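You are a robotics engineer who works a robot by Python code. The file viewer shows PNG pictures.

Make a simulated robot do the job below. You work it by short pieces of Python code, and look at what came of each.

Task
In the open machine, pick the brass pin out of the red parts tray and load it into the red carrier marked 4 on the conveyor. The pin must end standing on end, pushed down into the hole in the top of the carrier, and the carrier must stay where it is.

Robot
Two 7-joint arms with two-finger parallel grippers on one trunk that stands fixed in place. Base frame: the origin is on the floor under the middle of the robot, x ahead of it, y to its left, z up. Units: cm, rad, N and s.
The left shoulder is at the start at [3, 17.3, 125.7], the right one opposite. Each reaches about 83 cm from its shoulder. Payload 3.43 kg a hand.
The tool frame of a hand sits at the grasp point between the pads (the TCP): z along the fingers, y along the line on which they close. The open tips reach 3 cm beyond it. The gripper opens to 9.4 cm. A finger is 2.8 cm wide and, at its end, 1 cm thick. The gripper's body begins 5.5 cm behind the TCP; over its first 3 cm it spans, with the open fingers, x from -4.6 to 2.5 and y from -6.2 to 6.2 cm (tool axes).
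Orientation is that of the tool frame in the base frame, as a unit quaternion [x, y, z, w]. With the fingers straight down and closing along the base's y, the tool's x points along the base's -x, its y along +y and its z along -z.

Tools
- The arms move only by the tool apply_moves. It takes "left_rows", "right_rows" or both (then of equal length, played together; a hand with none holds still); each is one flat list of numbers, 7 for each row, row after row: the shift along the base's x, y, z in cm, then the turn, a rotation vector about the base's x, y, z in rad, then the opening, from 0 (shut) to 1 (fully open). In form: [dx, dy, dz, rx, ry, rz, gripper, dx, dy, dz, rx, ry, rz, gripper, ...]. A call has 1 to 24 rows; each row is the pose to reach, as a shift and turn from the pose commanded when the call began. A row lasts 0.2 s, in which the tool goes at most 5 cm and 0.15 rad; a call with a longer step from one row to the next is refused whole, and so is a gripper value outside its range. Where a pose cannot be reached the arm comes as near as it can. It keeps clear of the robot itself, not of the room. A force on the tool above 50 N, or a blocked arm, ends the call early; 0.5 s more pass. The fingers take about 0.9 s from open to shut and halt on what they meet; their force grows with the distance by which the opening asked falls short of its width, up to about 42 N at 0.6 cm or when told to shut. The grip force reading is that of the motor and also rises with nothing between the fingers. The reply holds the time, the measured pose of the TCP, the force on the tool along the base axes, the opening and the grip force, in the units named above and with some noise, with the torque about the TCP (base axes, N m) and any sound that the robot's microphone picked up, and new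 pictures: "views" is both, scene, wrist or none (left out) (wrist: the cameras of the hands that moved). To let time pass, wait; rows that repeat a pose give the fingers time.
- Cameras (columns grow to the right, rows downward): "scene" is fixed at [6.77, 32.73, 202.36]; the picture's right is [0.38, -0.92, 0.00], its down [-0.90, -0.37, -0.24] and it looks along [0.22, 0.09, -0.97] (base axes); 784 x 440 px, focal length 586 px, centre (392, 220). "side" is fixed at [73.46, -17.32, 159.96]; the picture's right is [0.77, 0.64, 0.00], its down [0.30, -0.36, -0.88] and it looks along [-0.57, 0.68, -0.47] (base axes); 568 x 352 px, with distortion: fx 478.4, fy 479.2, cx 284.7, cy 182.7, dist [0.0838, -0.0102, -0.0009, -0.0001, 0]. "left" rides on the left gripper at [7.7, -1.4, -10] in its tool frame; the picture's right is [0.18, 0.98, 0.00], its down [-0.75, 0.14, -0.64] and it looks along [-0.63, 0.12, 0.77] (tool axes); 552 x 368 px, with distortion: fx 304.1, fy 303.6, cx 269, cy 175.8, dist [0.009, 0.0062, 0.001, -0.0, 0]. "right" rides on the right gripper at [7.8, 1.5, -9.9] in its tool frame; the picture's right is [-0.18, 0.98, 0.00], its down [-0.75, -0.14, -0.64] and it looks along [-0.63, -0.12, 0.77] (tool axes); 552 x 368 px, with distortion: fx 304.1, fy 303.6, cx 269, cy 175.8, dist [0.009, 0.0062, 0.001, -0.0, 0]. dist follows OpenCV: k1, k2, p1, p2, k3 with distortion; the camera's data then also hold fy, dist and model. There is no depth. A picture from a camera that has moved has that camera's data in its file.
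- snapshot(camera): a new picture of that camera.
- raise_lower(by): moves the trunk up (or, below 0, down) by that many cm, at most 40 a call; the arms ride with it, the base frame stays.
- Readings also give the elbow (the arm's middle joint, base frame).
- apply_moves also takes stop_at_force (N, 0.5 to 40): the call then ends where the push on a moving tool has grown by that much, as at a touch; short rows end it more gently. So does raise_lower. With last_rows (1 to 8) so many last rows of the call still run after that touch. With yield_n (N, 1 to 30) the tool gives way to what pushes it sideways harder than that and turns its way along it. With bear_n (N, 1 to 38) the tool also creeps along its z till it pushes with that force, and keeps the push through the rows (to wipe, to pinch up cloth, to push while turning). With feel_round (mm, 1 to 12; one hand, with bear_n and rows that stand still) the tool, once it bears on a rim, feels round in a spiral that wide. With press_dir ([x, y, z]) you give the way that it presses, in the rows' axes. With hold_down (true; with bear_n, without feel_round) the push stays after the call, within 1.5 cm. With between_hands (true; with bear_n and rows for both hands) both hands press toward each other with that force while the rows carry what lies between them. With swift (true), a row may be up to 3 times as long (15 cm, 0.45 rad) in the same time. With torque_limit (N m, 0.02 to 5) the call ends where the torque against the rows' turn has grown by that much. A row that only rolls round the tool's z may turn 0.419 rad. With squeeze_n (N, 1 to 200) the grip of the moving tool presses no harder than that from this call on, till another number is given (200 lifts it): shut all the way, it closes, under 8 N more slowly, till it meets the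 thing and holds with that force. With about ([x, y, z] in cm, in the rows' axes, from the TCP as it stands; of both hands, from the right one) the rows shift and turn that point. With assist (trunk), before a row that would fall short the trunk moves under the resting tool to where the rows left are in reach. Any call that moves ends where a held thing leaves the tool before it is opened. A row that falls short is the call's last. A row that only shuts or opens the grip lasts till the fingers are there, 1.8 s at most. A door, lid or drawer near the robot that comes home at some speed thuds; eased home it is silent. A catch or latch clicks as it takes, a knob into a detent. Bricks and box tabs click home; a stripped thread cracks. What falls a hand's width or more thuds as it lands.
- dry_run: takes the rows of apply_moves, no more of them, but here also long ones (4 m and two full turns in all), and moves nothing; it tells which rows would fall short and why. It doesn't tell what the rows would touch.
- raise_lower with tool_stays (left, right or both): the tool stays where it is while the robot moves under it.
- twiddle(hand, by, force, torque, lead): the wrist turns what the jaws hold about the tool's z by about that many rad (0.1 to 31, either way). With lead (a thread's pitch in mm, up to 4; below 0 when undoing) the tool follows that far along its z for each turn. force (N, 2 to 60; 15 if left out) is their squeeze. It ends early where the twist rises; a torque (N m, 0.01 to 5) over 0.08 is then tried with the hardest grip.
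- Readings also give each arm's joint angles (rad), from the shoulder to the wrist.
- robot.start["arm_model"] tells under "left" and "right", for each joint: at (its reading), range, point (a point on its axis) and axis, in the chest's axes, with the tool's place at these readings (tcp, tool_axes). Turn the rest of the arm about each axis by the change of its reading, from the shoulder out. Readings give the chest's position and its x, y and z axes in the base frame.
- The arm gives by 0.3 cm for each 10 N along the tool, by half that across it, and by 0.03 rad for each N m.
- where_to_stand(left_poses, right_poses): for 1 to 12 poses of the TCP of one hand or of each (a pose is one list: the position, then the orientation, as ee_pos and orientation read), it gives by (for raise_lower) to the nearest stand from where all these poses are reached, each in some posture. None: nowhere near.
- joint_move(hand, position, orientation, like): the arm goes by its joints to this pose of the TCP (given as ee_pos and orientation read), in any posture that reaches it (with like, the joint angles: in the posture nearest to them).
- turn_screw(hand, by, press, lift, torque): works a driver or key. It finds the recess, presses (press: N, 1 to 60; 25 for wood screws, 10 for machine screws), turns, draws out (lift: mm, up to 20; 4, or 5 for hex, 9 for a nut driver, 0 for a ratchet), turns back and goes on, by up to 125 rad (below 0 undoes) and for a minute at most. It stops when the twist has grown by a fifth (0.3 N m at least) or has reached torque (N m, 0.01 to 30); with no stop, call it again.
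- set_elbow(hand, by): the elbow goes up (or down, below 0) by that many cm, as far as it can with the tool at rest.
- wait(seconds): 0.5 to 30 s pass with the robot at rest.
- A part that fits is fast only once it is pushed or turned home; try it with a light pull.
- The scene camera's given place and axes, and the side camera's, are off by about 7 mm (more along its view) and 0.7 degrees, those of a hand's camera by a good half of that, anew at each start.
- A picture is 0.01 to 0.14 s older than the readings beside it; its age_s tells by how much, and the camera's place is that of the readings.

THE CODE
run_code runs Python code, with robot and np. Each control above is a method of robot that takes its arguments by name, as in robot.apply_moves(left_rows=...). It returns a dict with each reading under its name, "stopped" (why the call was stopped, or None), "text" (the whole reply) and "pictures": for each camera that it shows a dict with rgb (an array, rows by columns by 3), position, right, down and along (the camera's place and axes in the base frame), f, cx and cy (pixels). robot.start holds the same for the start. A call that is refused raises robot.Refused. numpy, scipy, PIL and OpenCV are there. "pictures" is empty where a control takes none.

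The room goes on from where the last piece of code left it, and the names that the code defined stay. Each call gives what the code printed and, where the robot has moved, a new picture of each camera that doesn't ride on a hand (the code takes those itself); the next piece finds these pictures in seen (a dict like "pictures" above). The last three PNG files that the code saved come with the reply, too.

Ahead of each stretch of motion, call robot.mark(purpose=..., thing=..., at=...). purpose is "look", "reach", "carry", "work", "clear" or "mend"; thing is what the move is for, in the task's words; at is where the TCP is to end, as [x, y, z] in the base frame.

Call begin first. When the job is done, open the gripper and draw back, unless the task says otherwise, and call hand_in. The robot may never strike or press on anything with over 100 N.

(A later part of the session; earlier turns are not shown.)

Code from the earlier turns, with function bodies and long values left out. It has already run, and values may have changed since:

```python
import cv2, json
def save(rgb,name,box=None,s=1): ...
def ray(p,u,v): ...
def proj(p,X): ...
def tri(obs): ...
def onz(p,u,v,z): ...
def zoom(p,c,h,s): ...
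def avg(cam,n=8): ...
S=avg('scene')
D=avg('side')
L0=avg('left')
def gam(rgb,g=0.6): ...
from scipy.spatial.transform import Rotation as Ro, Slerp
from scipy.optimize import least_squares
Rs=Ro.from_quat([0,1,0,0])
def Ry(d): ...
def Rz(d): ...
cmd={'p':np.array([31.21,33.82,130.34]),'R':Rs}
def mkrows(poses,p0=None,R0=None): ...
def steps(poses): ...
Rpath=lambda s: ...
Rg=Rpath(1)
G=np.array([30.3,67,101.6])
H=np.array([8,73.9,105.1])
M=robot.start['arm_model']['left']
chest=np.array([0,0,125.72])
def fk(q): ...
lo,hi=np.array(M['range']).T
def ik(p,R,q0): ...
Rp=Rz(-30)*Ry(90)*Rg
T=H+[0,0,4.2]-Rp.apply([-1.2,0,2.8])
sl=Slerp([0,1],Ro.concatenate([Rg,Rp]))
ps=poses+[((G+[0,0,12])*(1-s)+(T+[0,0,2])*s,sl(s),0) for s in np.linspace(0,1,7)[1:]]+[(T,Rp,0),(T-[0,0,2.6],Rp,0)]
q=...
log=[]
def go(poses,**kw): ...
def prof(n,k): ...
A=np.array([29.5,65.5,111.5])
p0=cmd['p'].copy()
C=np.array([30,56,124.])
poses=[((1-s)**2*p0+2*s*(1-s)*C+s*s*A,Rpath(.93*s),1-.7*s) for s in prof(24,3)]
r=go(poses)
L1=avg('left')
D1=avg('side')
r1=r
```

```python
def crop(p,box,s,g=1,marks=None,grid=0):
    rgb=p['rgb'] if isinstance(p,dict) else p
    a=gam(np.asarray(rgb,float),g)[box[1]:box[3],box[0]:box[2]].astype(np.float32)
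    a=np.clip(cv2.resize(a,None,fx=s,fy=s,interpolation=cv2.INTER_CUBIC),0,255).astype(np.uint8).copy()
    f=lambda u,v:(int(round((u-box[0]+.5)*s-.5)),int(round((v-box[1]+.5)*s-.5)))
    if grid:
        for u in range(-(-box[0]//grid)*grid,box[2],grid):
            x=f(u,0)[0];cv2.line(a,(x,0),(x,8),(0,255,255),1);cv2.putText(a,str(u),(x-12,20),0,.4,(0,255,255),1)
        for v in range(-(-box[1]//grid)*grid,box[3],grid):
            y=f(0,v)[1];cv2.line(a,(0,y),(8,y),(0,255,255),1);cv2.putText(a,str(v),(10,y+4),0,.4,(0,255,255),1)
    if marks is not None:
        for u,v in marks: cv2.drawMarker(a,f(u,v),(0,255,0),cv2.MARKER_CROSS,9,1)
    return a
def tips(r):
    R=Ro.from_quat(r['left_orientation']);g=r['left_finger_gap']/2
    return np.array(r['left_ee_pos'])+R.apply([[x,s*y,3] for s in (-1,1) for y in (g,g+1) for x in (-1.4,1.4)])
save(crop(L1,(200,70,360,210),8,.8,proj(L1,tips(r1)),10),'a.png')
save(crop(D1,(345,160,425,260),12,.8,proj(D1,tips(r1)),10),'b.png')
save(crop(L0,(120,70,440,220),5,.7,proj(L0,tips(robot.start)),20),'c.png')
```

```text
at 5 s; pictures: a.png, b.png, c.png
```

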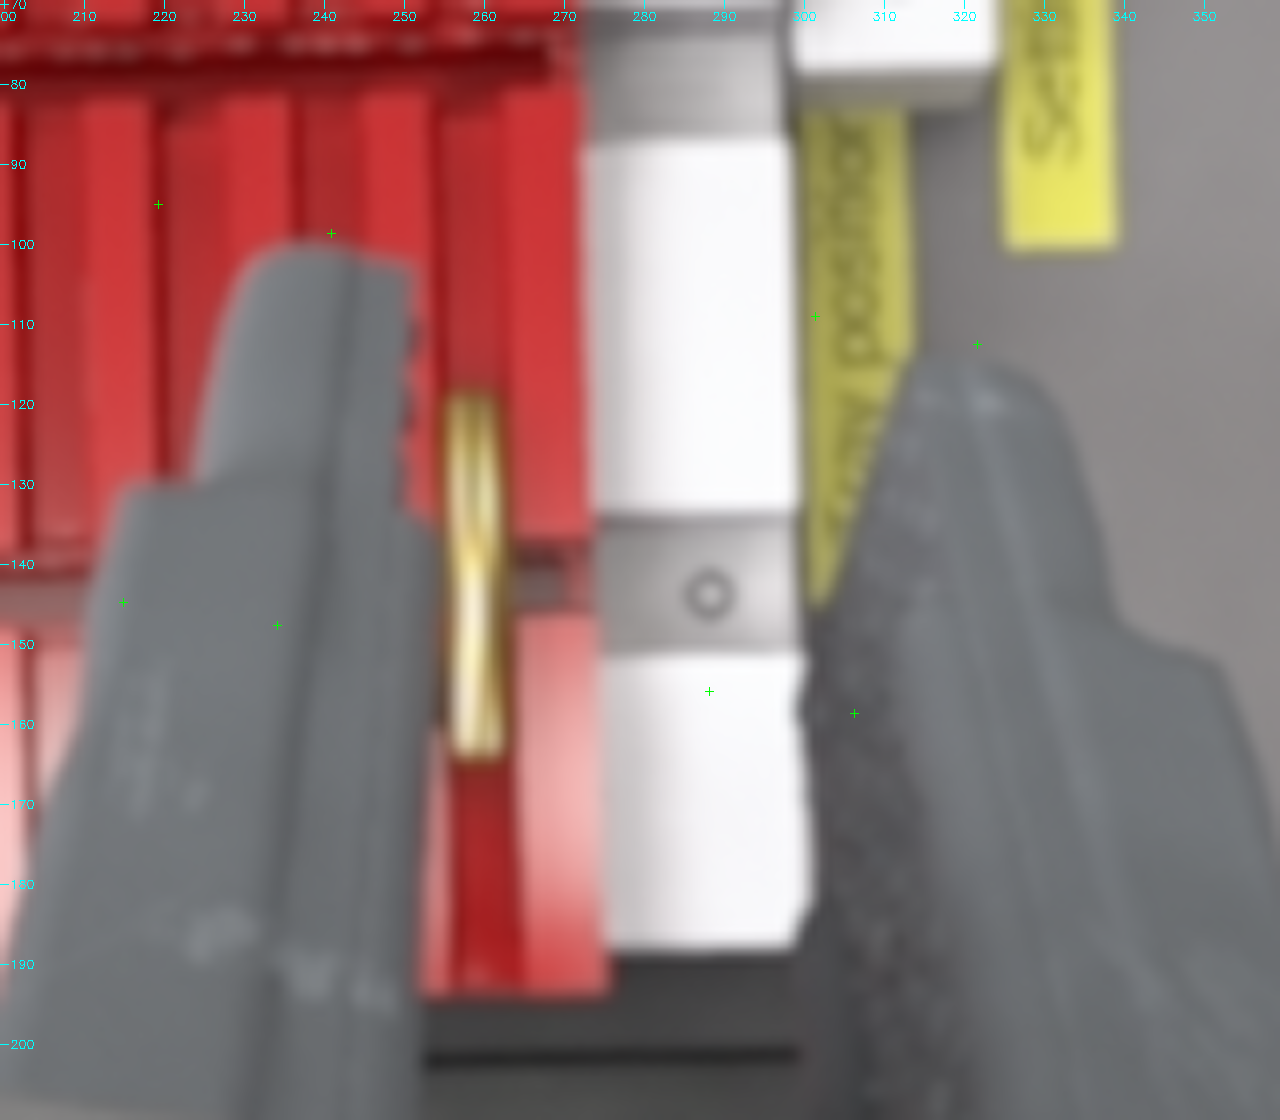

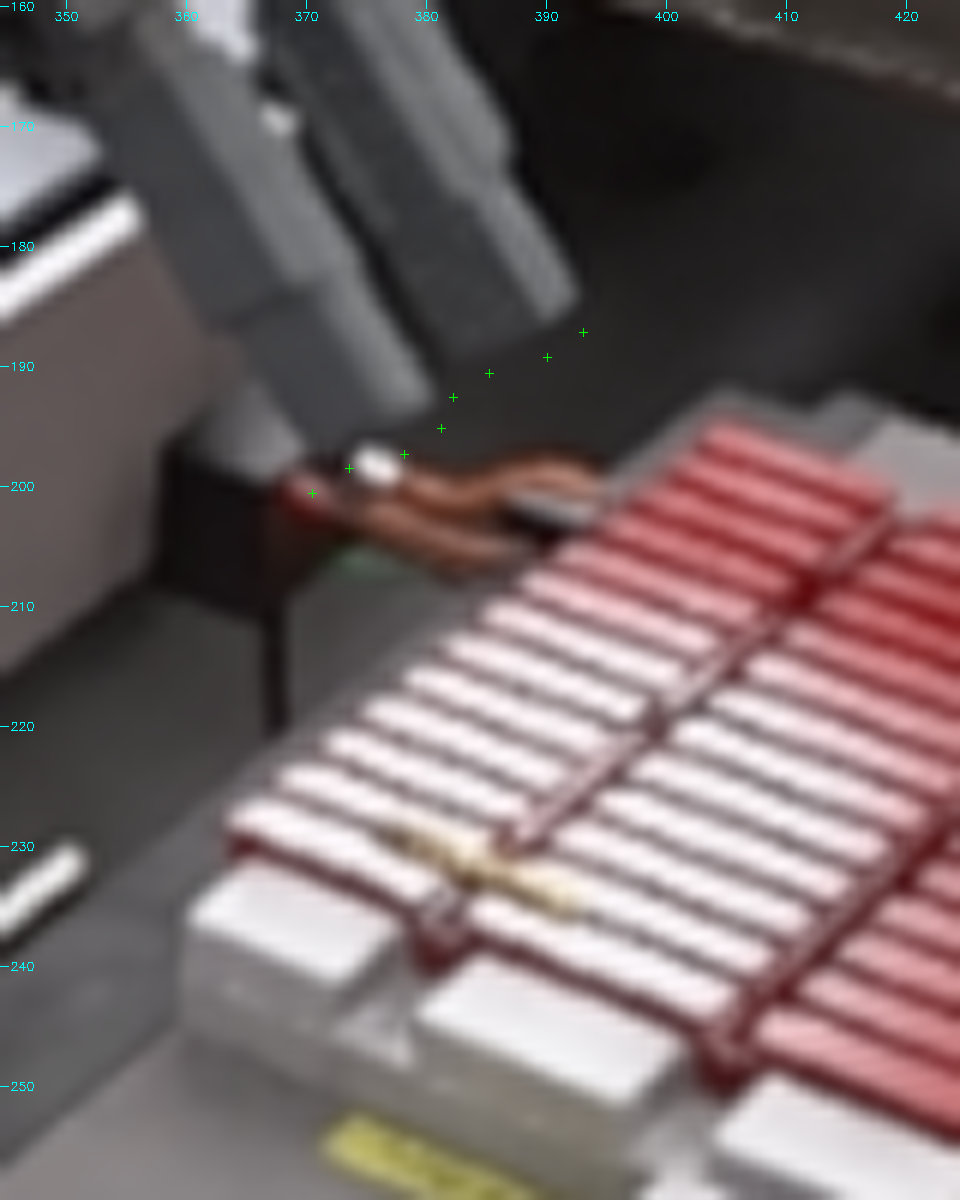

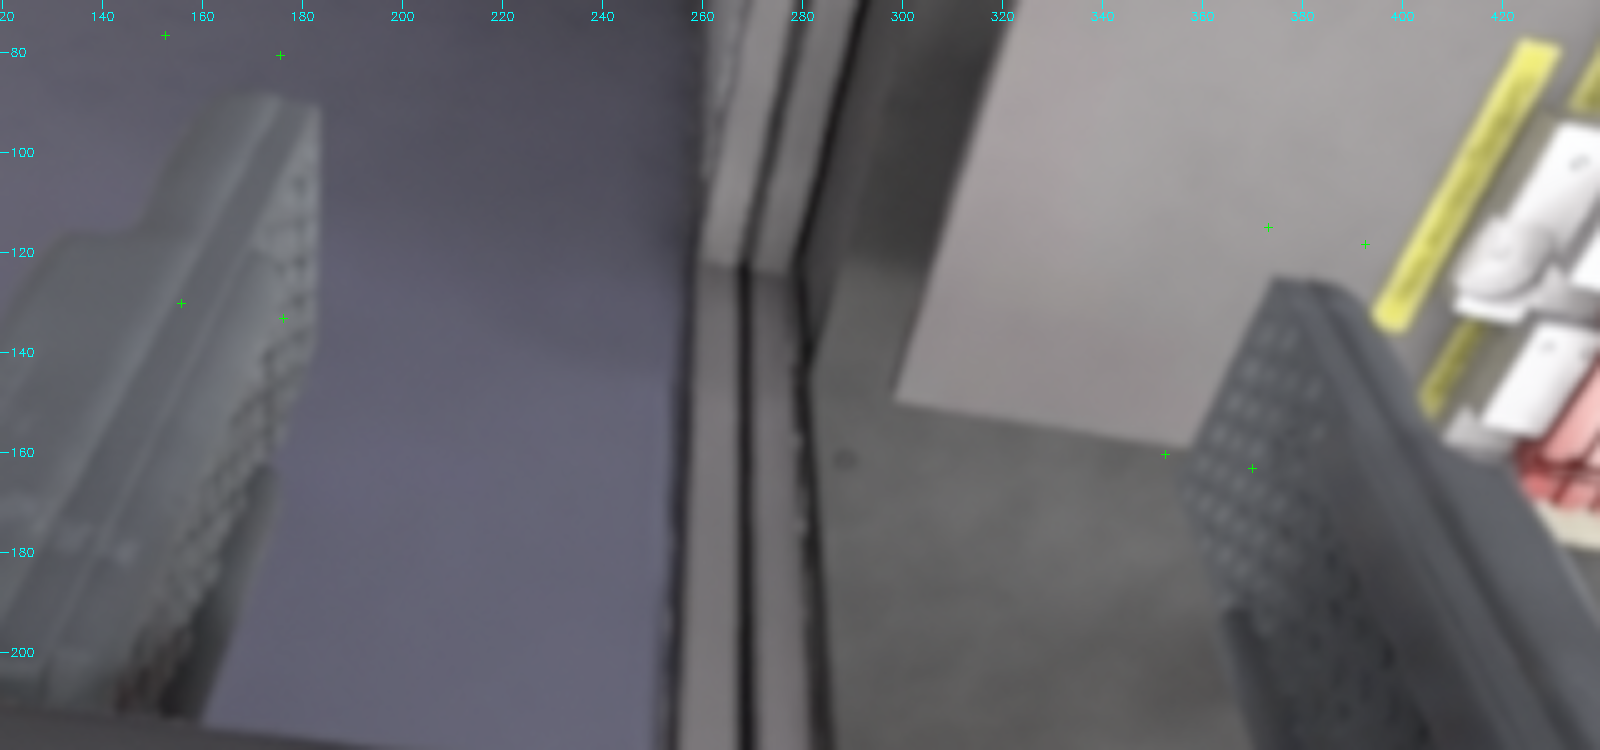

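```python
print({k:v for k,v in L1.items() if k!='rgb'})
for Lx,p,R in ((L0,np.array([31.21,33.82,130.34]),Rs),(L1,cmd['p'],cmd['R']),(L1,np.array(r1['left_ee_pos']),Ro.from_quat(r1['left_orientation'])),(L1,)+fk(np.array(r1['left_joint angles']))[:2]):
    print(p.round(2),R.inv().apply(Lx['position']-p).round(3),R.inv().apply([Lx['right'],Lx['down'],Lx['along']]).round(4).tolist())
e0=tri([(L0,512.6,53),(L1,259,164.3)]);e1=tri([(L0,493,81.7),(L1,258.3,118.5)]);print(e0,e1)
print('tray corner',tri([(L0,511.5,29.5),(L1,275.6,193.7)]))
def rect(p,xr,yr,z,s=60):
    xs=np.arange(xr[1],xr[0],-1/s);ys=np.arange(yr[1],yr[0],-1/s)
    Y,X=np.meshgrid(ys,xs);uv=proj(p,np.c_[X.ravel(),Y.ravel(),np.full(X.size,z)]).reshape(X.shape+(2,)).astype(np.float32)
    return np.clip(cv2.remap(p['rgb'].astype(np.float32),uv[...,0],uv[...,1],cv2.INTER_CUBIC),0,255)
ims=[rect(p,(27,39),(64,71),98.6) for p in (L1,L0,S,D)]
save(np.hstack(ims),'a.png')
```

```text
{'position': array([ 28.69,  65.14, 124.29]), 'right': array([-0.0268, -0.9993, -0.0239]), 'down': array([-0.9991,  0.0276, -0.0326]), 'along': array([ 0.0332,  0.0231, -0.9992]), 'f': 304.1, 'cx': 269.0, 'cy': 175.8, 'fy': 303.6, 'dist': array([ 0.009 ,  0.0062,  0.001 , -0.    ,  0.    ]), 'model': 'radial', 'age_s': 0.112}
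[ 31.21  33.82 130.34] [  7.67  -1.55 -10.09] [[0.1831, 0.9831, 0.001], [-0.7533, 0.141, -0.6424], [-0.6318, 0.1168, 0.7663]]
[ 29.5  65.5 111.5] [  7.817  -1.379 -10.068] [[0.1829, 0.9831, -0.0001], [-0.7535, 0.1402, -0.6423], [-0.6315, 0.1175, 0.7664]]
[ 29.52  65.56 111.46] [  7.816  -1.343 -10.128] [[0.1844, 0.9828, -0.0014], [-0.7549, 0.1407, -0.6406], [-0.6295, 0.1191, 0.7678]]
[ 29.41  65.59 111.51] [  7.876  -1.326 -10.018] [[0.1851, 0.9827, -0.0011], [-0.7545, 0.1413, -0.6409], [-0.6298, 0.1194, 0.7676]]
(array([30.8 , 66.52, 98.67]), [0.26, 0.26]) (array([34.73, 66.49, 98.69]), [0.29, 0.29])
tray corner (array([28.31, 65.16, 97.7 ]), [0.32, 0.32])
at 5 s; pictures: a.png
```

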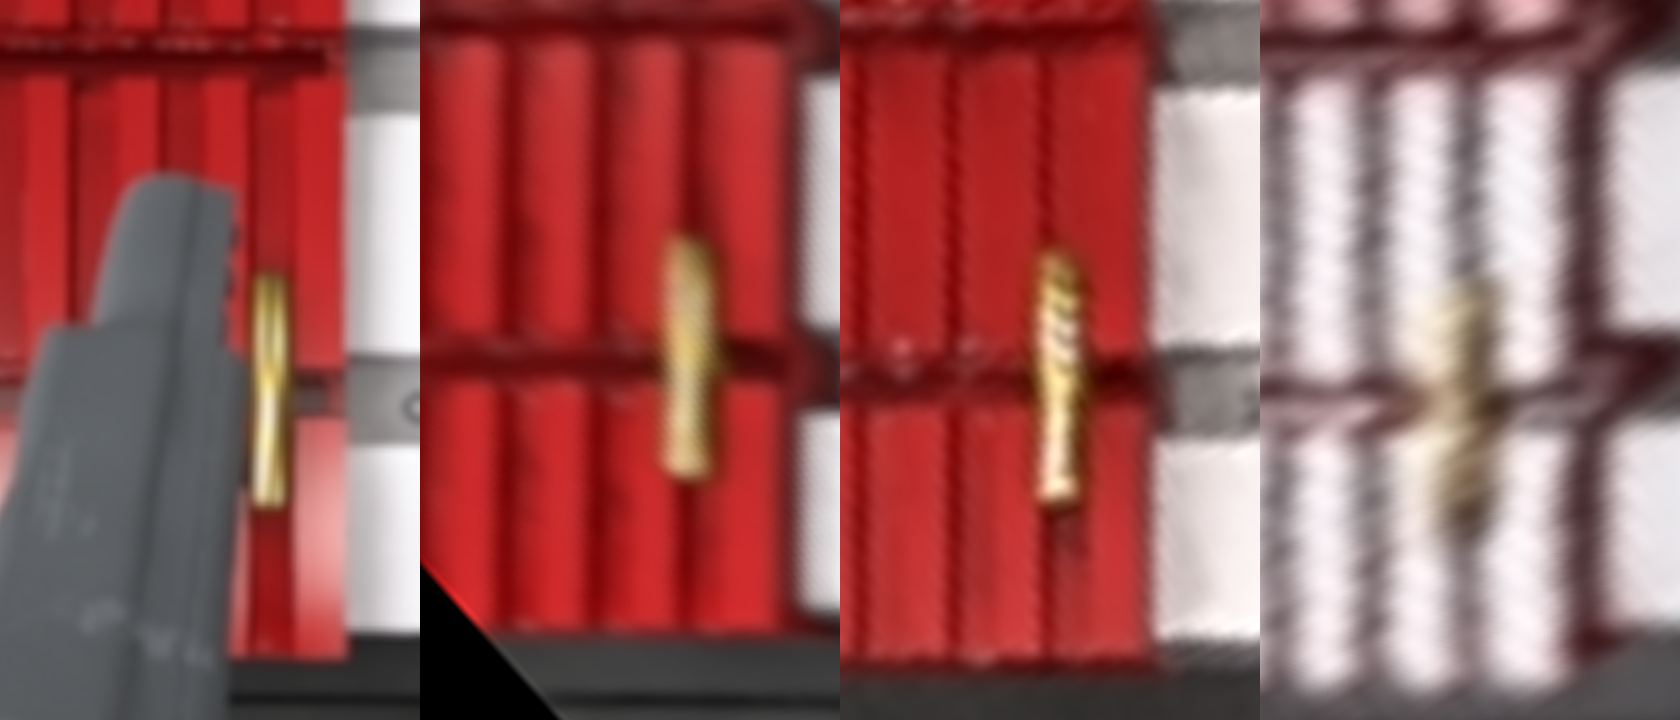

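```python
save(crop(L0,(380,10,552,190),7,1.3,None,10),'a.png')
save(np.hstack([crop(S,(255,65,365,195),8,1.3,None,10)]),'b.png')
save(crop(L1,(230,0,370,210),6,1.3,None,10),'c.png')
```

```text
at 5 s; pictures: a.png, b.png, c.png
```

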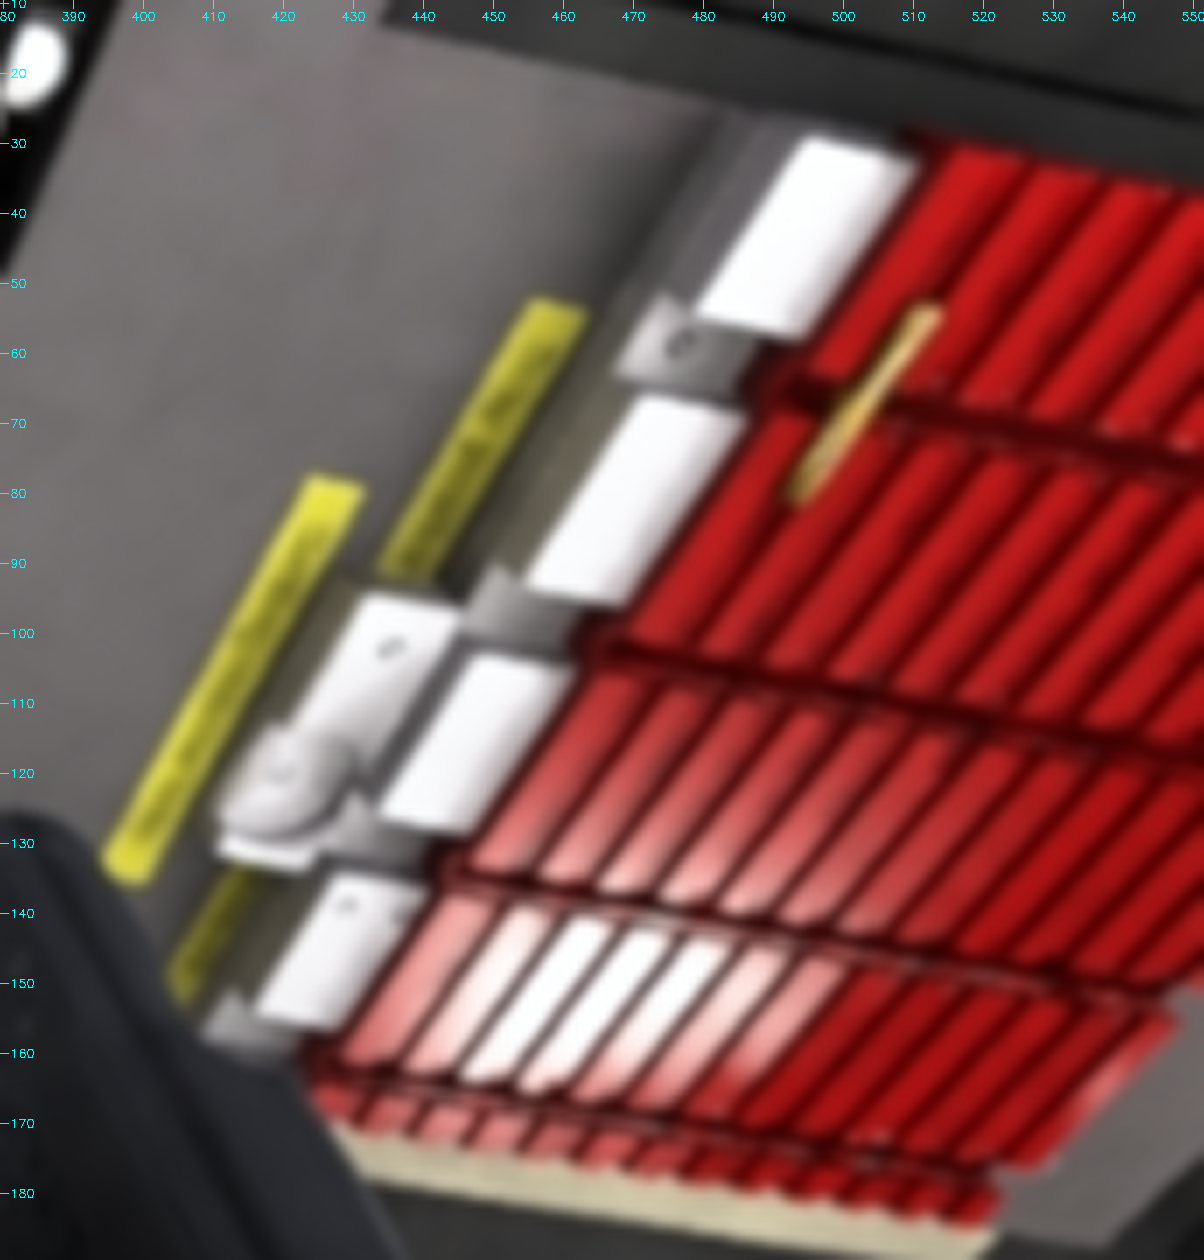

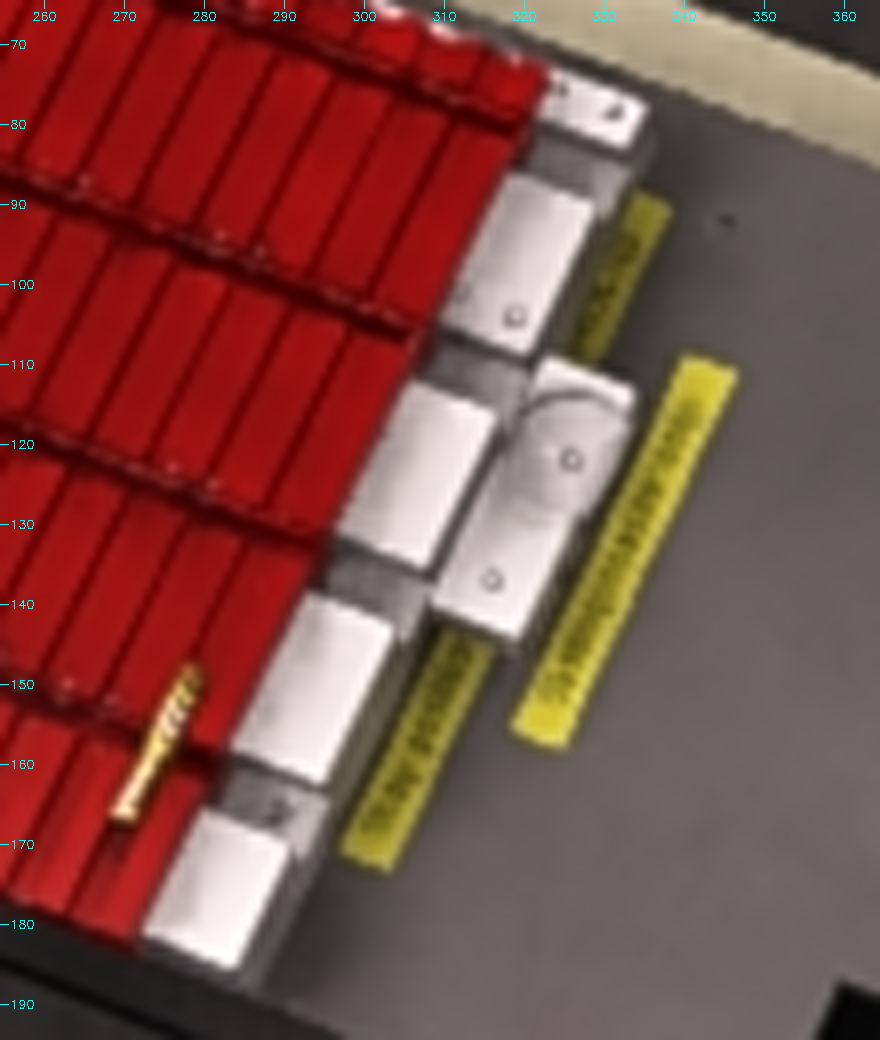

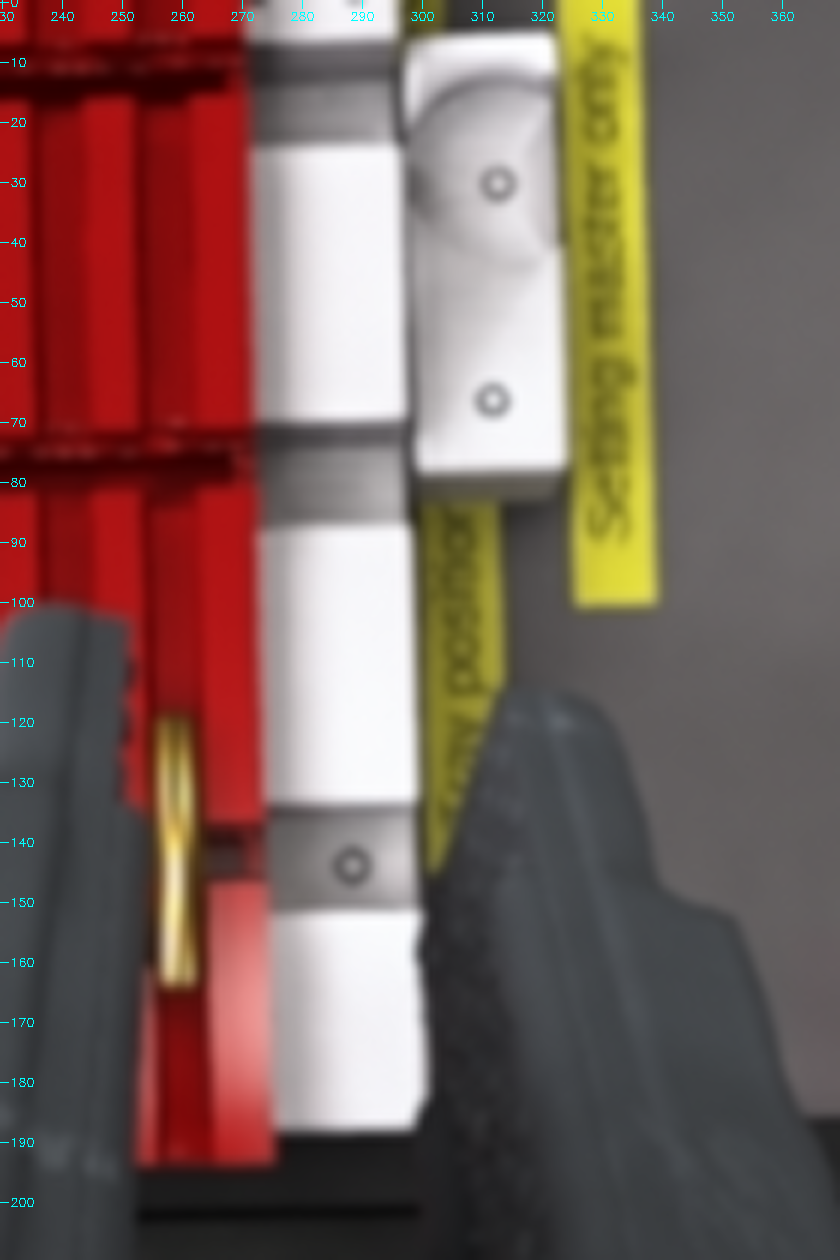

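```python
c_nom=np.array([7.72,-1.42,-10.02])
Rc_nom=Ro.from_matrix(np.array([[0.183,0.9831,0.0],[-0.7535,0.1403,-0.6423],[-0.6315,0.1175,0.7664]]).T)
def camR(p): return Ro.from_matrix(np.array([p['right'],p['down'],p['along']]).T)
def toolpose(Lx,r):
    R=camR(Lx)*Rc_nom.inv();p=Lx['position']-R.apply(c_nom)
    return (p+np.array(r['left_ee_pos']))/2,R
views={'L0':dict(pic=L0,tool=toolpose(L0,robot.start)),'L1':dict(pic=L1,tool=toolpose(L1,r1))}
obs={
 'pinA':{'L0':(512.3,53.2),'L1':(259,164.2),'S':(269.4,167.4),'D':(377.3,228.8)},
 'pinB':{'L0':(493.2,81.3),'L1':(258.4,118.8),'S':(278.7,148),'D':(392.3,234.6)},
 's1':{'L0':(476.7,58.7),'L1':(288.2,143.8),'S':(289.2,166)},
 's2':{'L0':(435.4,102),'L1':(311.7,66.2),'S':(316,137)},
 's3':{'L0':(419.5,119.8),'L1':(312.6,30.2),'S':(325.9,122)},
 's4':{'L0':(429.1,138.8),'S':(318.8,104)},
 'y1':{'L0':(427.8,78),'L1':(332.3,100.4),'S':(321.6,157),'D':(384.7,268)},
 'y2':{'L0':(396.7,135),'S':(343.4,109.7),'D':(431.2,289)},
 'y3':{'L0':(459.4,53),'S':(300.2,172.2),'D':(373.3,254.3)},
 'w1':{'L0':(494.5,28.6),'L1':(300,187.8),'S':(283.6,186),'D':(360,236)},
 'w2':{'L0':(454,94),'L1':(298.6,86.6),'S':(303.8,142.8),'D':(396.8,251.5)},
 'wc':{'S':(267,238.5),'D':(314.5,204.7)},'we':{'S':(146.3,189),'D':(368.7,169.5)},'wc2':{'S':(188,406.5),'D':(222.7,167.7)},
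 'top4':{'S':(168.4,258),'D':(316,167.3)},
}
# finger corners: (view seen in, tool view, gap, side, front/back, uv, sigma)
fobs=[('L0','L0',9.39,-1,1,(183.5,90.7),.7),('L0','L0',9.39,1,1,(374.3,124.7),.7),('L0','L0',9.39,-1,-1,(183,139),2),('L0','L0',9.39,1,-1,(355.5,168.5),2),
      ('L1','L1',2.85,-1,1,(251.5,102.5),.7),('L1','L1',2.85,1,1,(313.5,114),.7),('L1','L1',2.85,1,-1,(299,158),2),
      ('D','L1',2.85,1,1,(380.8,193),.8),('D','L1',2.85,-1,1,(389.8,186.5),.8)]
def mkcam(pic,p,R):
    c=dict(pic);m=R.as_matrix();c['position']=p;c['right'],c['down'],c['along']=m[:,0],m[:,1],m[:,2];return c
def pj(c,X):
    X=np.asarray(X)-c['position'];z=X@c['along'];x=X@c['right']/z;y=X@c['down']/z
    k1,k2,p1,p2,_=c.get('dist',np.zeros(5));r2=x*x+y*y;d=1+k1*r2+k2*r2*r2
    return np.array([c['cx']+c['f']*(x*d+2*p1*x*y+p2*(r2+2*x*x)),c['cy']+c.get('fy',c['f'])*(y*d+p1*(r2+2*y*y)+2*p2*x*y)]).T
def BA(extra=None,verbose=True):
    vn=list(views);pn=list(obs);pics={'S':S,'D':D,**{k:views[k]['pic'] for k in vn}}
    X0=np.array([tri([(pics[v],*uv) for v,uv in obs[k].items()])[0] for k in pn])
    def un(x):
        cams={};tools={}
        for i,k in enumerate(('S','D')):
            d=x[6+6*i:12+6*i];R=camR(pics[k]);cams[k]=mkcam(pics[k],pics[k]['position']+R.apply(d[:3]),R*Ro.from_rotvec(d[3:]))
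        cm=c_nom+Rc_nom.apply(x[:3]);Rm=Rc_nom*Ro.from_rotvec(x[3:6])
        for i,k in enumerate(vn):
            d=x[21+6*i:27+6*i];p,R=views[k]['tool'];p=p+d[:3];R=Ro.from_rotvec(d[3:])*R;tools[k]=(p,R)
            cams[k]=mkcam(pics[k],p+R.apply(cm),R*Rm)
        return cams,tools,dict(zip(pn,x[21+6*len(vn):].reshape(-1,3))),(cm,Rm),x[18:21]
    def f(x):
        cams,tools,X,_,fg=un(x);res=[x[:3]/[.25,.25,.45],x[3:6]/.006,x[6:9]/[.5,.5,.9],x[9:12]/.01,x[12:15]/[.5,.5,.9],x[15:18]/.01,fg/[.08,.08,.04]]
        for i in range(len(vn)): res.append(x[21+6*i:27+6*i]/[.05,.05,.05,.002,.002,.002])
        for k in pn:
            for v,uv in obs[k].items(): res.append((pj(cams[v],X[k])-uv)/.45)
        for v,t,g,s,fb,uv,sg in fobs:
            p,R=tools[t];res.append((pj(cams[v],p+R.apply([fb*(1.4+fg[0]),s*(g/2+fg[2]),3+fg[1]]))-uv)/sg)
        if extra: res.append(np.atleast_1d(extra(X,cams,tools)))
        return np.concatenate(res)
    x0=np.r_[np.zeros(21+6*len(vn)),X0.ravel()]
    o=least_squares(f,x0,loss='soft_l1',f_scale=2,x_scale='jac')
    cams,tools,X,m,fg=un(o.x)
    if verbose:
        print('cost',o.cost,len(o.fun)-len(x0),'mount',o.x[:3].round(2),np.degrees(o.x[3:6]).round(2),m[0].round(2),'fing',fg.round(2))
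        print('S',o.x[6:9].round(2),np.degrees(o.x[9:12]).round(2),'D',o.x[12:15].round(2),np.degrees(o.x[15:18]).round(2))
        for k in pn: print(k,X[k].round(2),{v:(pj(cams[v],X[k])-uv).round(1).tolist() for v,uv in obs[k].items()})
        for v,t,g,s,fb,uv,sg in fobs:
            p,R=tools[t];print(v,s,fb,(pj(cams[v],p+R.apply([fb*(1.4+fg[0]),s*(g/2+fg[2]),3+fg[1]]))-uv).round(1),end='; ')
        print()
    return cams,tools,X,m,fg
ex=lambda X,c,t:[(X['pinA'][2]-X['pinB'][2])/.02,(X['y1'][2]-X['y2'][2])/.03,(X['y1'][2]-X['y3'][2])/.03,(X['w1'][2]-X['w2'][2])/.03,(X['wc'][2]-X['we'][2])/.05,(X['wc'][2]-X['wc2'][2])/.05]
cams,tools,X,mount,fg=BA(ex)
```

```text
cost 23.57269680704788 69 mount [-0.53 -0.14 -0.78] [-0.27  0.39 -0.14] [  8.22  -2.05 -10.53] fing [-0.01 -0.02  0.1 ]
S [ 0.38 -0.13 -0.  ] [-0.28 -0.05  0.32] D [-0.01  0.05  0.62] [-0.26  0.09  0.19]
pinA [30.6  66.96 98.52] {'L0': [0.5, -0.1], 'L1': [0.2, -0.1], 'S': [0.3, -0.7], 'D': [-0.4, -0.2]}
pinB [34.57 66.95 98.53] {'L0': [-0.2, -0.2], 'L1': [-0.2, 0.1], 'S': [0.0, 0.1], 'D': [0.3, 0.3]}
s1 [32.6  64.28 96.35] {'L0': [0.1, 0.0], 'L1': [-0.0, -0.1], 'S': [0.1, 0.2]}
s2 [39.81 61.91 96.67] {'L0': [-0.0, 0.1], 'L1': [0.0, 0.1], 'S': [-0.0, 0.1]}
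s3 [43.63 61.62 95.85] {'L0': [-0.1, 0.4], 'L1': [0.0, 0.2], 'S': [-0.0, 0.0]}
s4 [45.93 63.95 97.47] {'L0': [-0.1, 0.2], 'S': [-0.1, 0.2]}
y1 [36.98 59.73 94.97] {'L0': [-0.1, 0.3], 'L1': [0.1, 0.0], 'S': [-0.2, 0.0], 'D': [-0.1, -0.3]}
y2 [47.52 59.71 94.98] {'L0': [-0.1, -0.1], 'S': [-0.2, 0.5], 'D': [0.5, 0.3]}
y3 [32.64 62.29 94.97] {'L0': [-0.0, 0.2], 'S': [-0.1, -0.1], 'D': [-0.4, -0.0]}
w1 [28.43 63.34 97.47] {'L0': [0.4, 0.2], 'L1': [0.4, -0.0], 'S': [-0.1, -0.2], 'D': [-0.1, -0.1]}
w2 [37.66 63.29 97.49] {'L0': [-0.3, -0.6], 'L1': [-0.4, -0.1], 'S': [0.3, -0.1], 'D': [-0.0, 0.2]}
wc [ 17.59  60.41 102.9 ] {'S': [-0.1, -0.1], 'D': [-0.1, 0.1]}
we [ 17.64  84.   102.89] {'S': [-0.0, -0.4], 'D': [-0.6, -0.1]}
wc2 [-12.52  60.39 102.9 ] {'S': [0.1, 0.3], 'D': [0.7, 0.1]}
top4 [  8.02  74.01 104.33] {'S': [0.0, 0.1], 'D': [0.2, -0.1]}
L0 -1 1 [-0.3  0.3]; L0 1 1 [ 0.4 -0.4]; L0 -1 -1 [-0.3  0.7]; L0 1 -1 [-0.9 -2.3]; L1 -1 1 [0.6 0.5]; L1 1 1 [-0.8 -0.5]; L1 1 -1 [-0.4 -0.4]; D 1 1 [-0.  -0.4]; D -1 1 [ 0.3 -0.3];
at 5 s; pictures: none, as the robot has not moved
```

```python
B=np.array([30.1,66.95,102.55]);p0=cmd['p'].copy();C=np.array([30.1,66.95,107.])
poses=[((1-s)**2*p0+2*s*(1-s)*C+s*s*B,Rpath(.93+.07*min(1,1.3*s)),.3-.13*min(1,1.3*s)) for s in prof(9,3)]
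print(steps(poses))
r2=go(poses)
L2=avg('left');D2=avg('side');S2=avg('scene')
def lcam(Lx,tool): return mkcam(Lx,tool[0]+tool[1].apply(mount[0]),tool[1]*mount[1])
t2=toolpose(L2,r2);c2=lcam(L2,t2);print(t2[0])
def ftips(t,g): return t[0]+t[1].apply([[x*(1.4+fg[0]),s*(g/2+fg[2]),3+fg[1]] for s in (-1,1) for x in (-1,1)])
save(L2['rgb'],'a.png',s=2)
save(crop(L2,(220,50,350,210),8,.8,np.r_[pj(c2,ftips(t2,r2['left_finger_gap'])),pj(c2,np.array([X['pinA'],X['pinB']]))],10),'b.png')
save(crop(D2,(345,190,425,260),12,.8,pj(cams['D'],ftips(t2,r2['left_finger_gap'])),10),'c.png')
for k in X: print(k,pj(c2,X[k]).round(1))
```

```text
(np.float64(1.534590869190381), 0.049113633749984564)
t: 7.4
left_ee_pos: [30.18, 66.95, 102.38]
left_orientation: [0.923, -0.002, 0.384, -0.002]
left_force: [0.8, 0.2, -0.1]
left_torque: [-0.01, 0.01, 0.03]
left_finger_gap: 1.58
left_grip_force: 0.0
left_joint angles: [1.08, 0.761, -0.387, 1.407, 1.326, 0.962, 0.871]
left_elbow: [13.16, 45.51, 137.91]
left joints allow a turn about the tool's z of: [4.014, -2.094]
trunk travel left (down, up): [-37.4, 3.6]
chest position: [0.01, -0.01, 125.72]
cmd [ 30.1   66.95 102.55] rot err [ 0.3  -0.18 -0.12]
[ 30.1622621   66.87133017 102.41475371]
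pinA [266.5 167.3]
pinB [275.4 100.4]
s1 [306.2 146.6]
s2 [353.6  47.6]
s3 [358.3   3.4]
s4 [339.  -52.3]
y1 [368.3 101.1]
y2 [382.4 -32. ]
y3 [328.5 153.7]
w1 [317.9 212.3]
w2 [334.9  68.9]
wc [397.7 493.6]
we [-381.3  524.8]
wc2 [ 420.3 4722. ]
top4 [-164.6 1141.8]
at 7 s; pictures: scene, side, a.png, b.png, c.png
```

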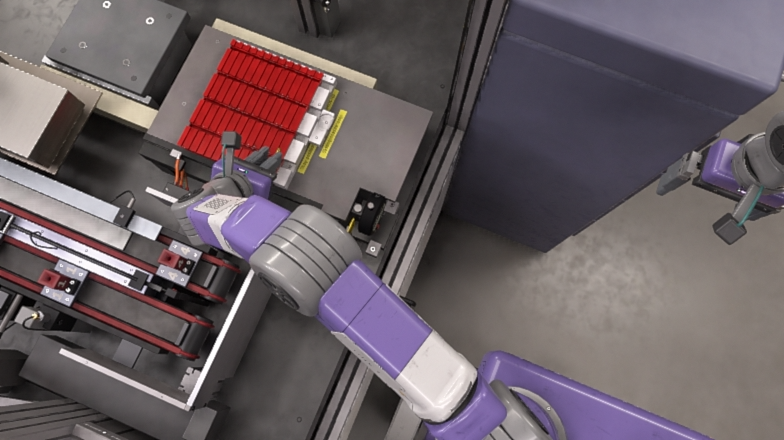

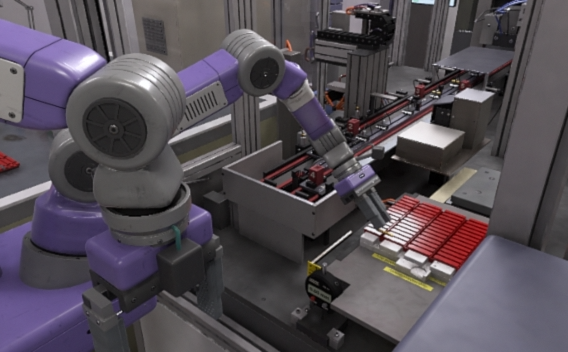

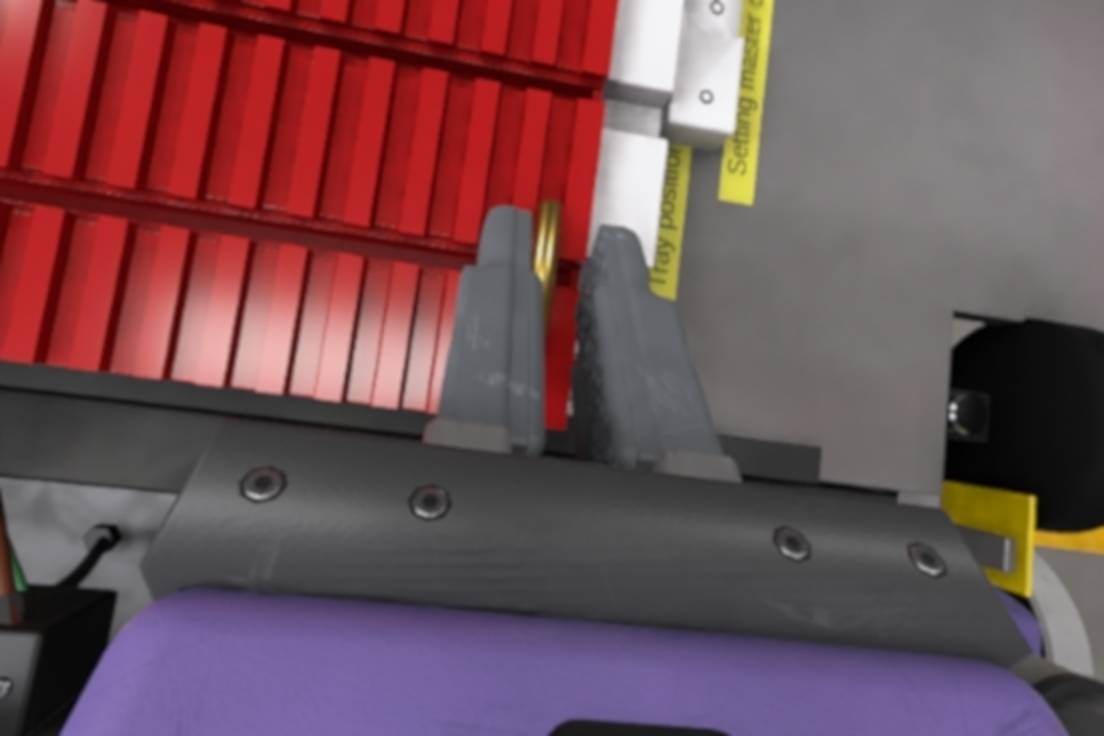

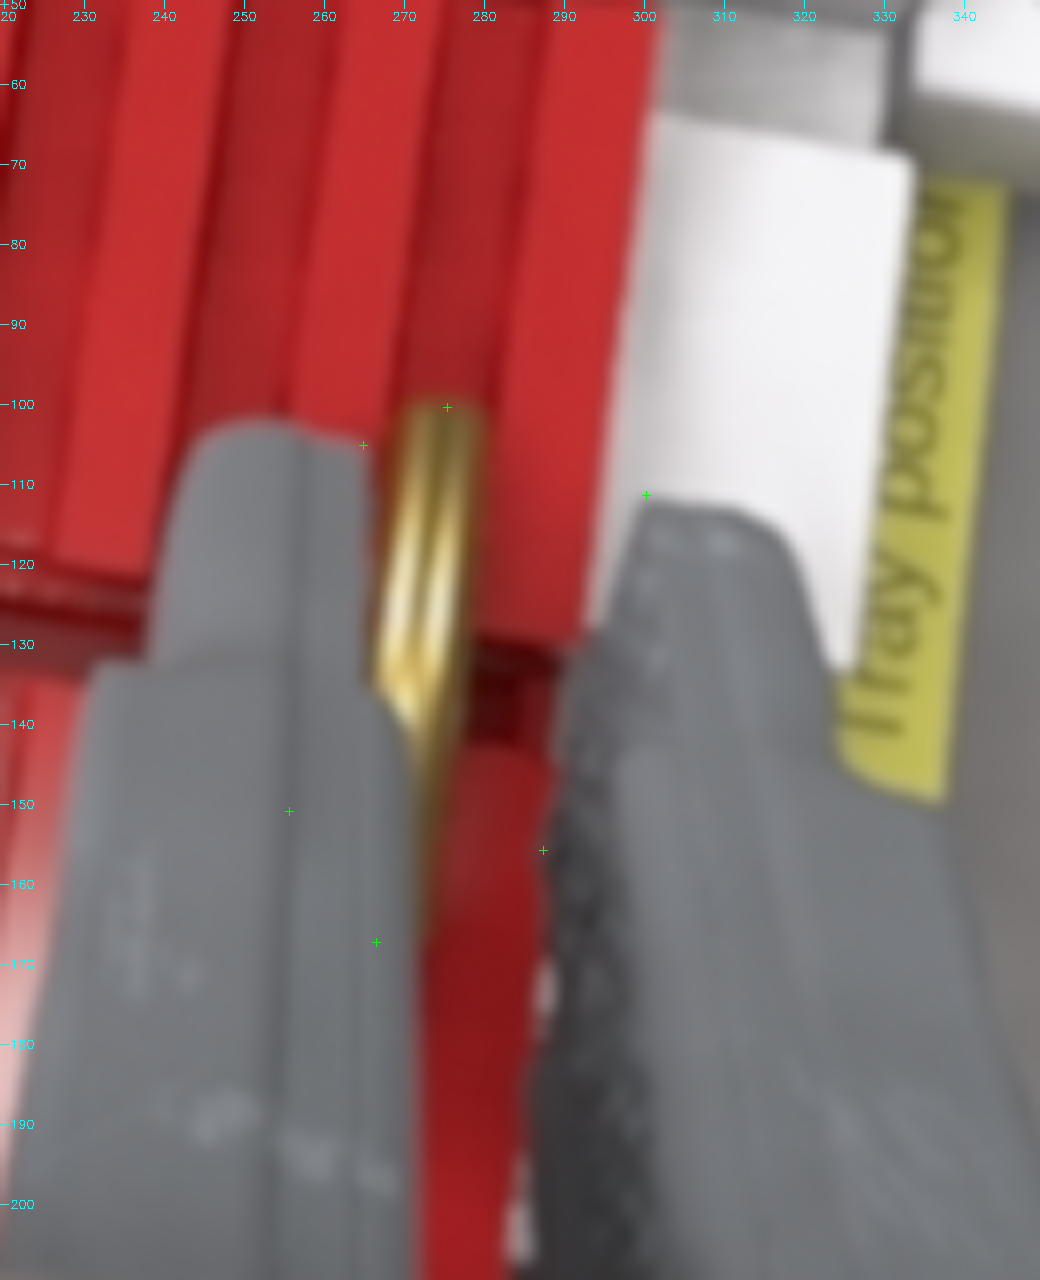

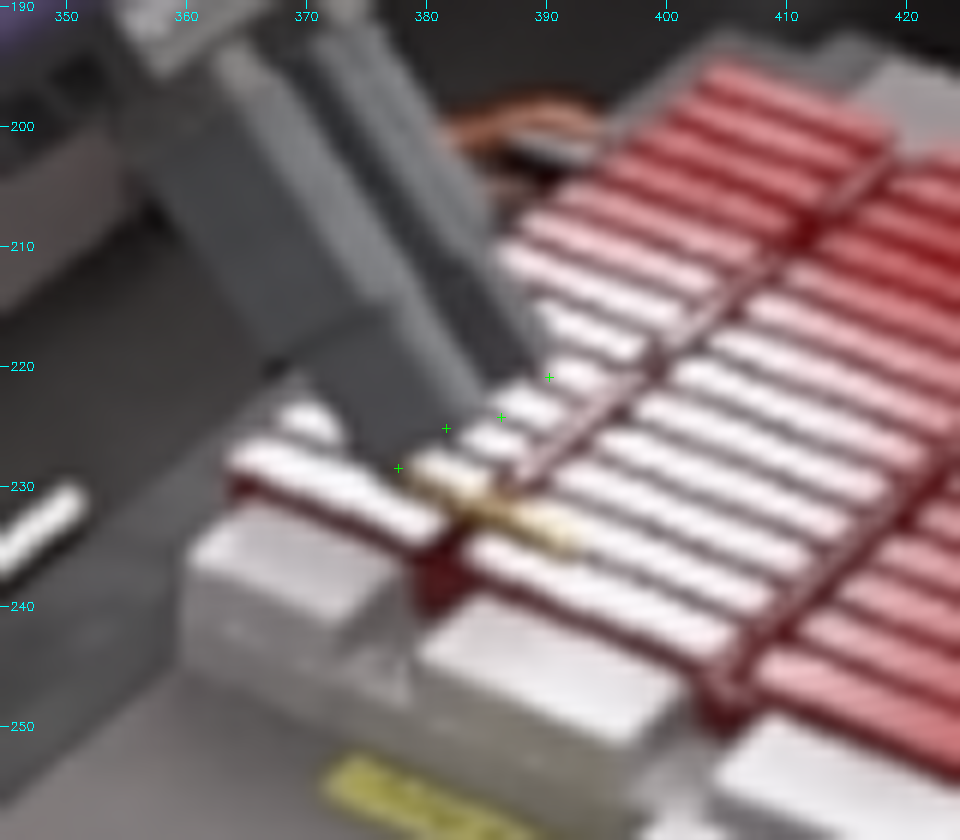

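```python
views['L2']=dict(pic=L2,tool=t2)
obs['pinB']['L2']=(274.8,99.3);obs['s2']['L2']=(353,48.1);obs['s3']['L2']=(358.2,3.2);obs['y1']['L2']=(367.6,101.4);obs['w2']['L2']=(334,69)
fobs+=[('L2','L2',1.59,-1,1,(265.7,104.8),.7),('L2','L2',1.59,1,1,(299.8,111.5),.7),('D','L2',1.59,1,-1,(377.3,229),.8)]
cams,tools,X,mount,fg=BA(ex)
print(tools['L2'][0],cams['L2']['position'])
a=rect(cams['L2'],(27,39),(63,85),98.4,70)
save(a,'a.png')
import matplotlib;matplotlib.use('Agg');import matplotlib.pyplot as plt
ys=np.arange(85,63,-1/70)[:a.shape[1]]
plt.figure(figsize=(18,6));plt.plot(ys,a[140:260,:,0].mean(0),'r');plt.plot(ys,a[560:720,:,1].mean(0),'g');plt.plot(ys,a[320:360,:,1].mean(0),'y');plt.xticks(np.arange(63,85,1));plt.grid();plt.tight_layout();plt.savefig('b.png');plt.close()
```

```text
cost 26.39093127246442 85 mount [-0.53 -0.13 -0.74] [-0.21  0.4  -0.13] [  8.18  -2.05 -10.51] fing [-0.01 -0.02  0.08]
S [ 0.4  -0.14  0.02] [-0.29 -0.08  0.37] D [-0.06  0.06  0.61] [-0.25  0.12  0.21]
pinA [30.61 66.98 98.53] {'L0': [0.5, -0.1], 'L1': [0.2, -0.1], 'S': [0.3, -0.7], 'D': [-0.4, -0.3]}
pinB [34.6  66.98 98.53] {'L0': [-0.2, -0.0], 'L1': [-0.3, -0.2], 'S': [0.1, -0.1], 'D': [0.4, 0.3], 'L2': [0.0, 0.4]}
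s1 [32.61 64.31 96.34] {'L0': [0.1, 0.0], 'L1': [-0.0, -0.1], 'S': [0.1, 0.2]}
s2 [39.8  61.92 96.63] {'L0': [-0.1, -0.0], 'L1': [0.0, 0.3], 'S': [-0.0, 0.2], 'L2': [-0.0, -0.2]}
s3 [43.62 61.63 95.87] {'L0': [0.0, 0.4], 'L1': [0.1, 0.1], 'S': [-0.0, 0.0], 'L2': [-0.1, 0.1]}
s4 [45.93 63.97 97.45] {'L0': [-0.1, 0.2], 'S': [-0.1, 0.2]}
y1 [36.97 59.75 94.94] {'L0': [-0.1, 0.2], 'L1': [0.1, 0.2], 'S': [-0.2, 0.1], 'D': [-0.2, -0.2], 'L2': [0.0, -0.2]}
y2 [47.52 59.73 94.95] {'L0': [-0.1, -0.1], 'S': [-0.3, 0.4], 'D': [0.5, 0.3]}
y3 [32.64 62.32 94.94] {'L0': [-0.0, 0.1], 'S': [-0.1, -0.1], 'D': [-0.4, -0.0]}
w1 [28.44 63.37 97.44] {'L0': [0.4, 0.2], 'L1': [0.3, -0.0], 'S': [-0.1, -0.2], 'D': [-0.1, -0.0]}
w2 [37.66 63.32 97.46] {'L0': [-0.3, -0.7], 'L1': [-0.5, 0.0], 'S': [0.3, -0.1], 'D': [-0.1, 0.2], 'L2': [0.1, -0.1]}
wc [ 17.6   60.44 102.9 ] {'S': [-0.0, -0.1], 'D': [-0.1, 0.1]}
we [ 17.67  84.04 102.89] {'S': [-0.0, -0.4], 'D': [-0.6, -0.1]}
wc2 [-12.52  60.45 102.9 ] {'S': [0.1, 0.3], 'D': [0.7, 0.1]}
top4 [  8.04  74.05 104.34] {'S': [0.0, 0.1], 'D': [0.2, -0.1]}
L0 -1 1 [-0.2  0.2]; L0 1 1 [ 0.3 -0.5]; L0 -1 -1 [-0.2  0.8]; L0 1 -1 [-1.  -2.3]; L1 -1 1 [0.8 0.5]; L1 1 1 [-1.  -0.6]; L1 1 -1 [-0.6 -0.4]; D 1 1 [-0.  -0.5]; D -1 1 [ 0.1 -0.3]; L2 -1 1 [-0.5  0.4]; L2 1 1 [ 0.3 -0.2]; D 1 -1 [ 0.3 -0.4]; 
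[ 30.15935072  66.85125752 102.41609326] [ 28.47419941  68.89024312 115.62792502]
Traceback (most recent call last):
  File "code12", line 9, in <module>
    import matplotlib;matplotlib.use('Agg');import matplotlib.pyplot as plt
    ^^^^^^^^^^^^^^^^^
ModuleNotFoundError: No module named 'matplotlib'
at 7 s; pictures: a.png
```

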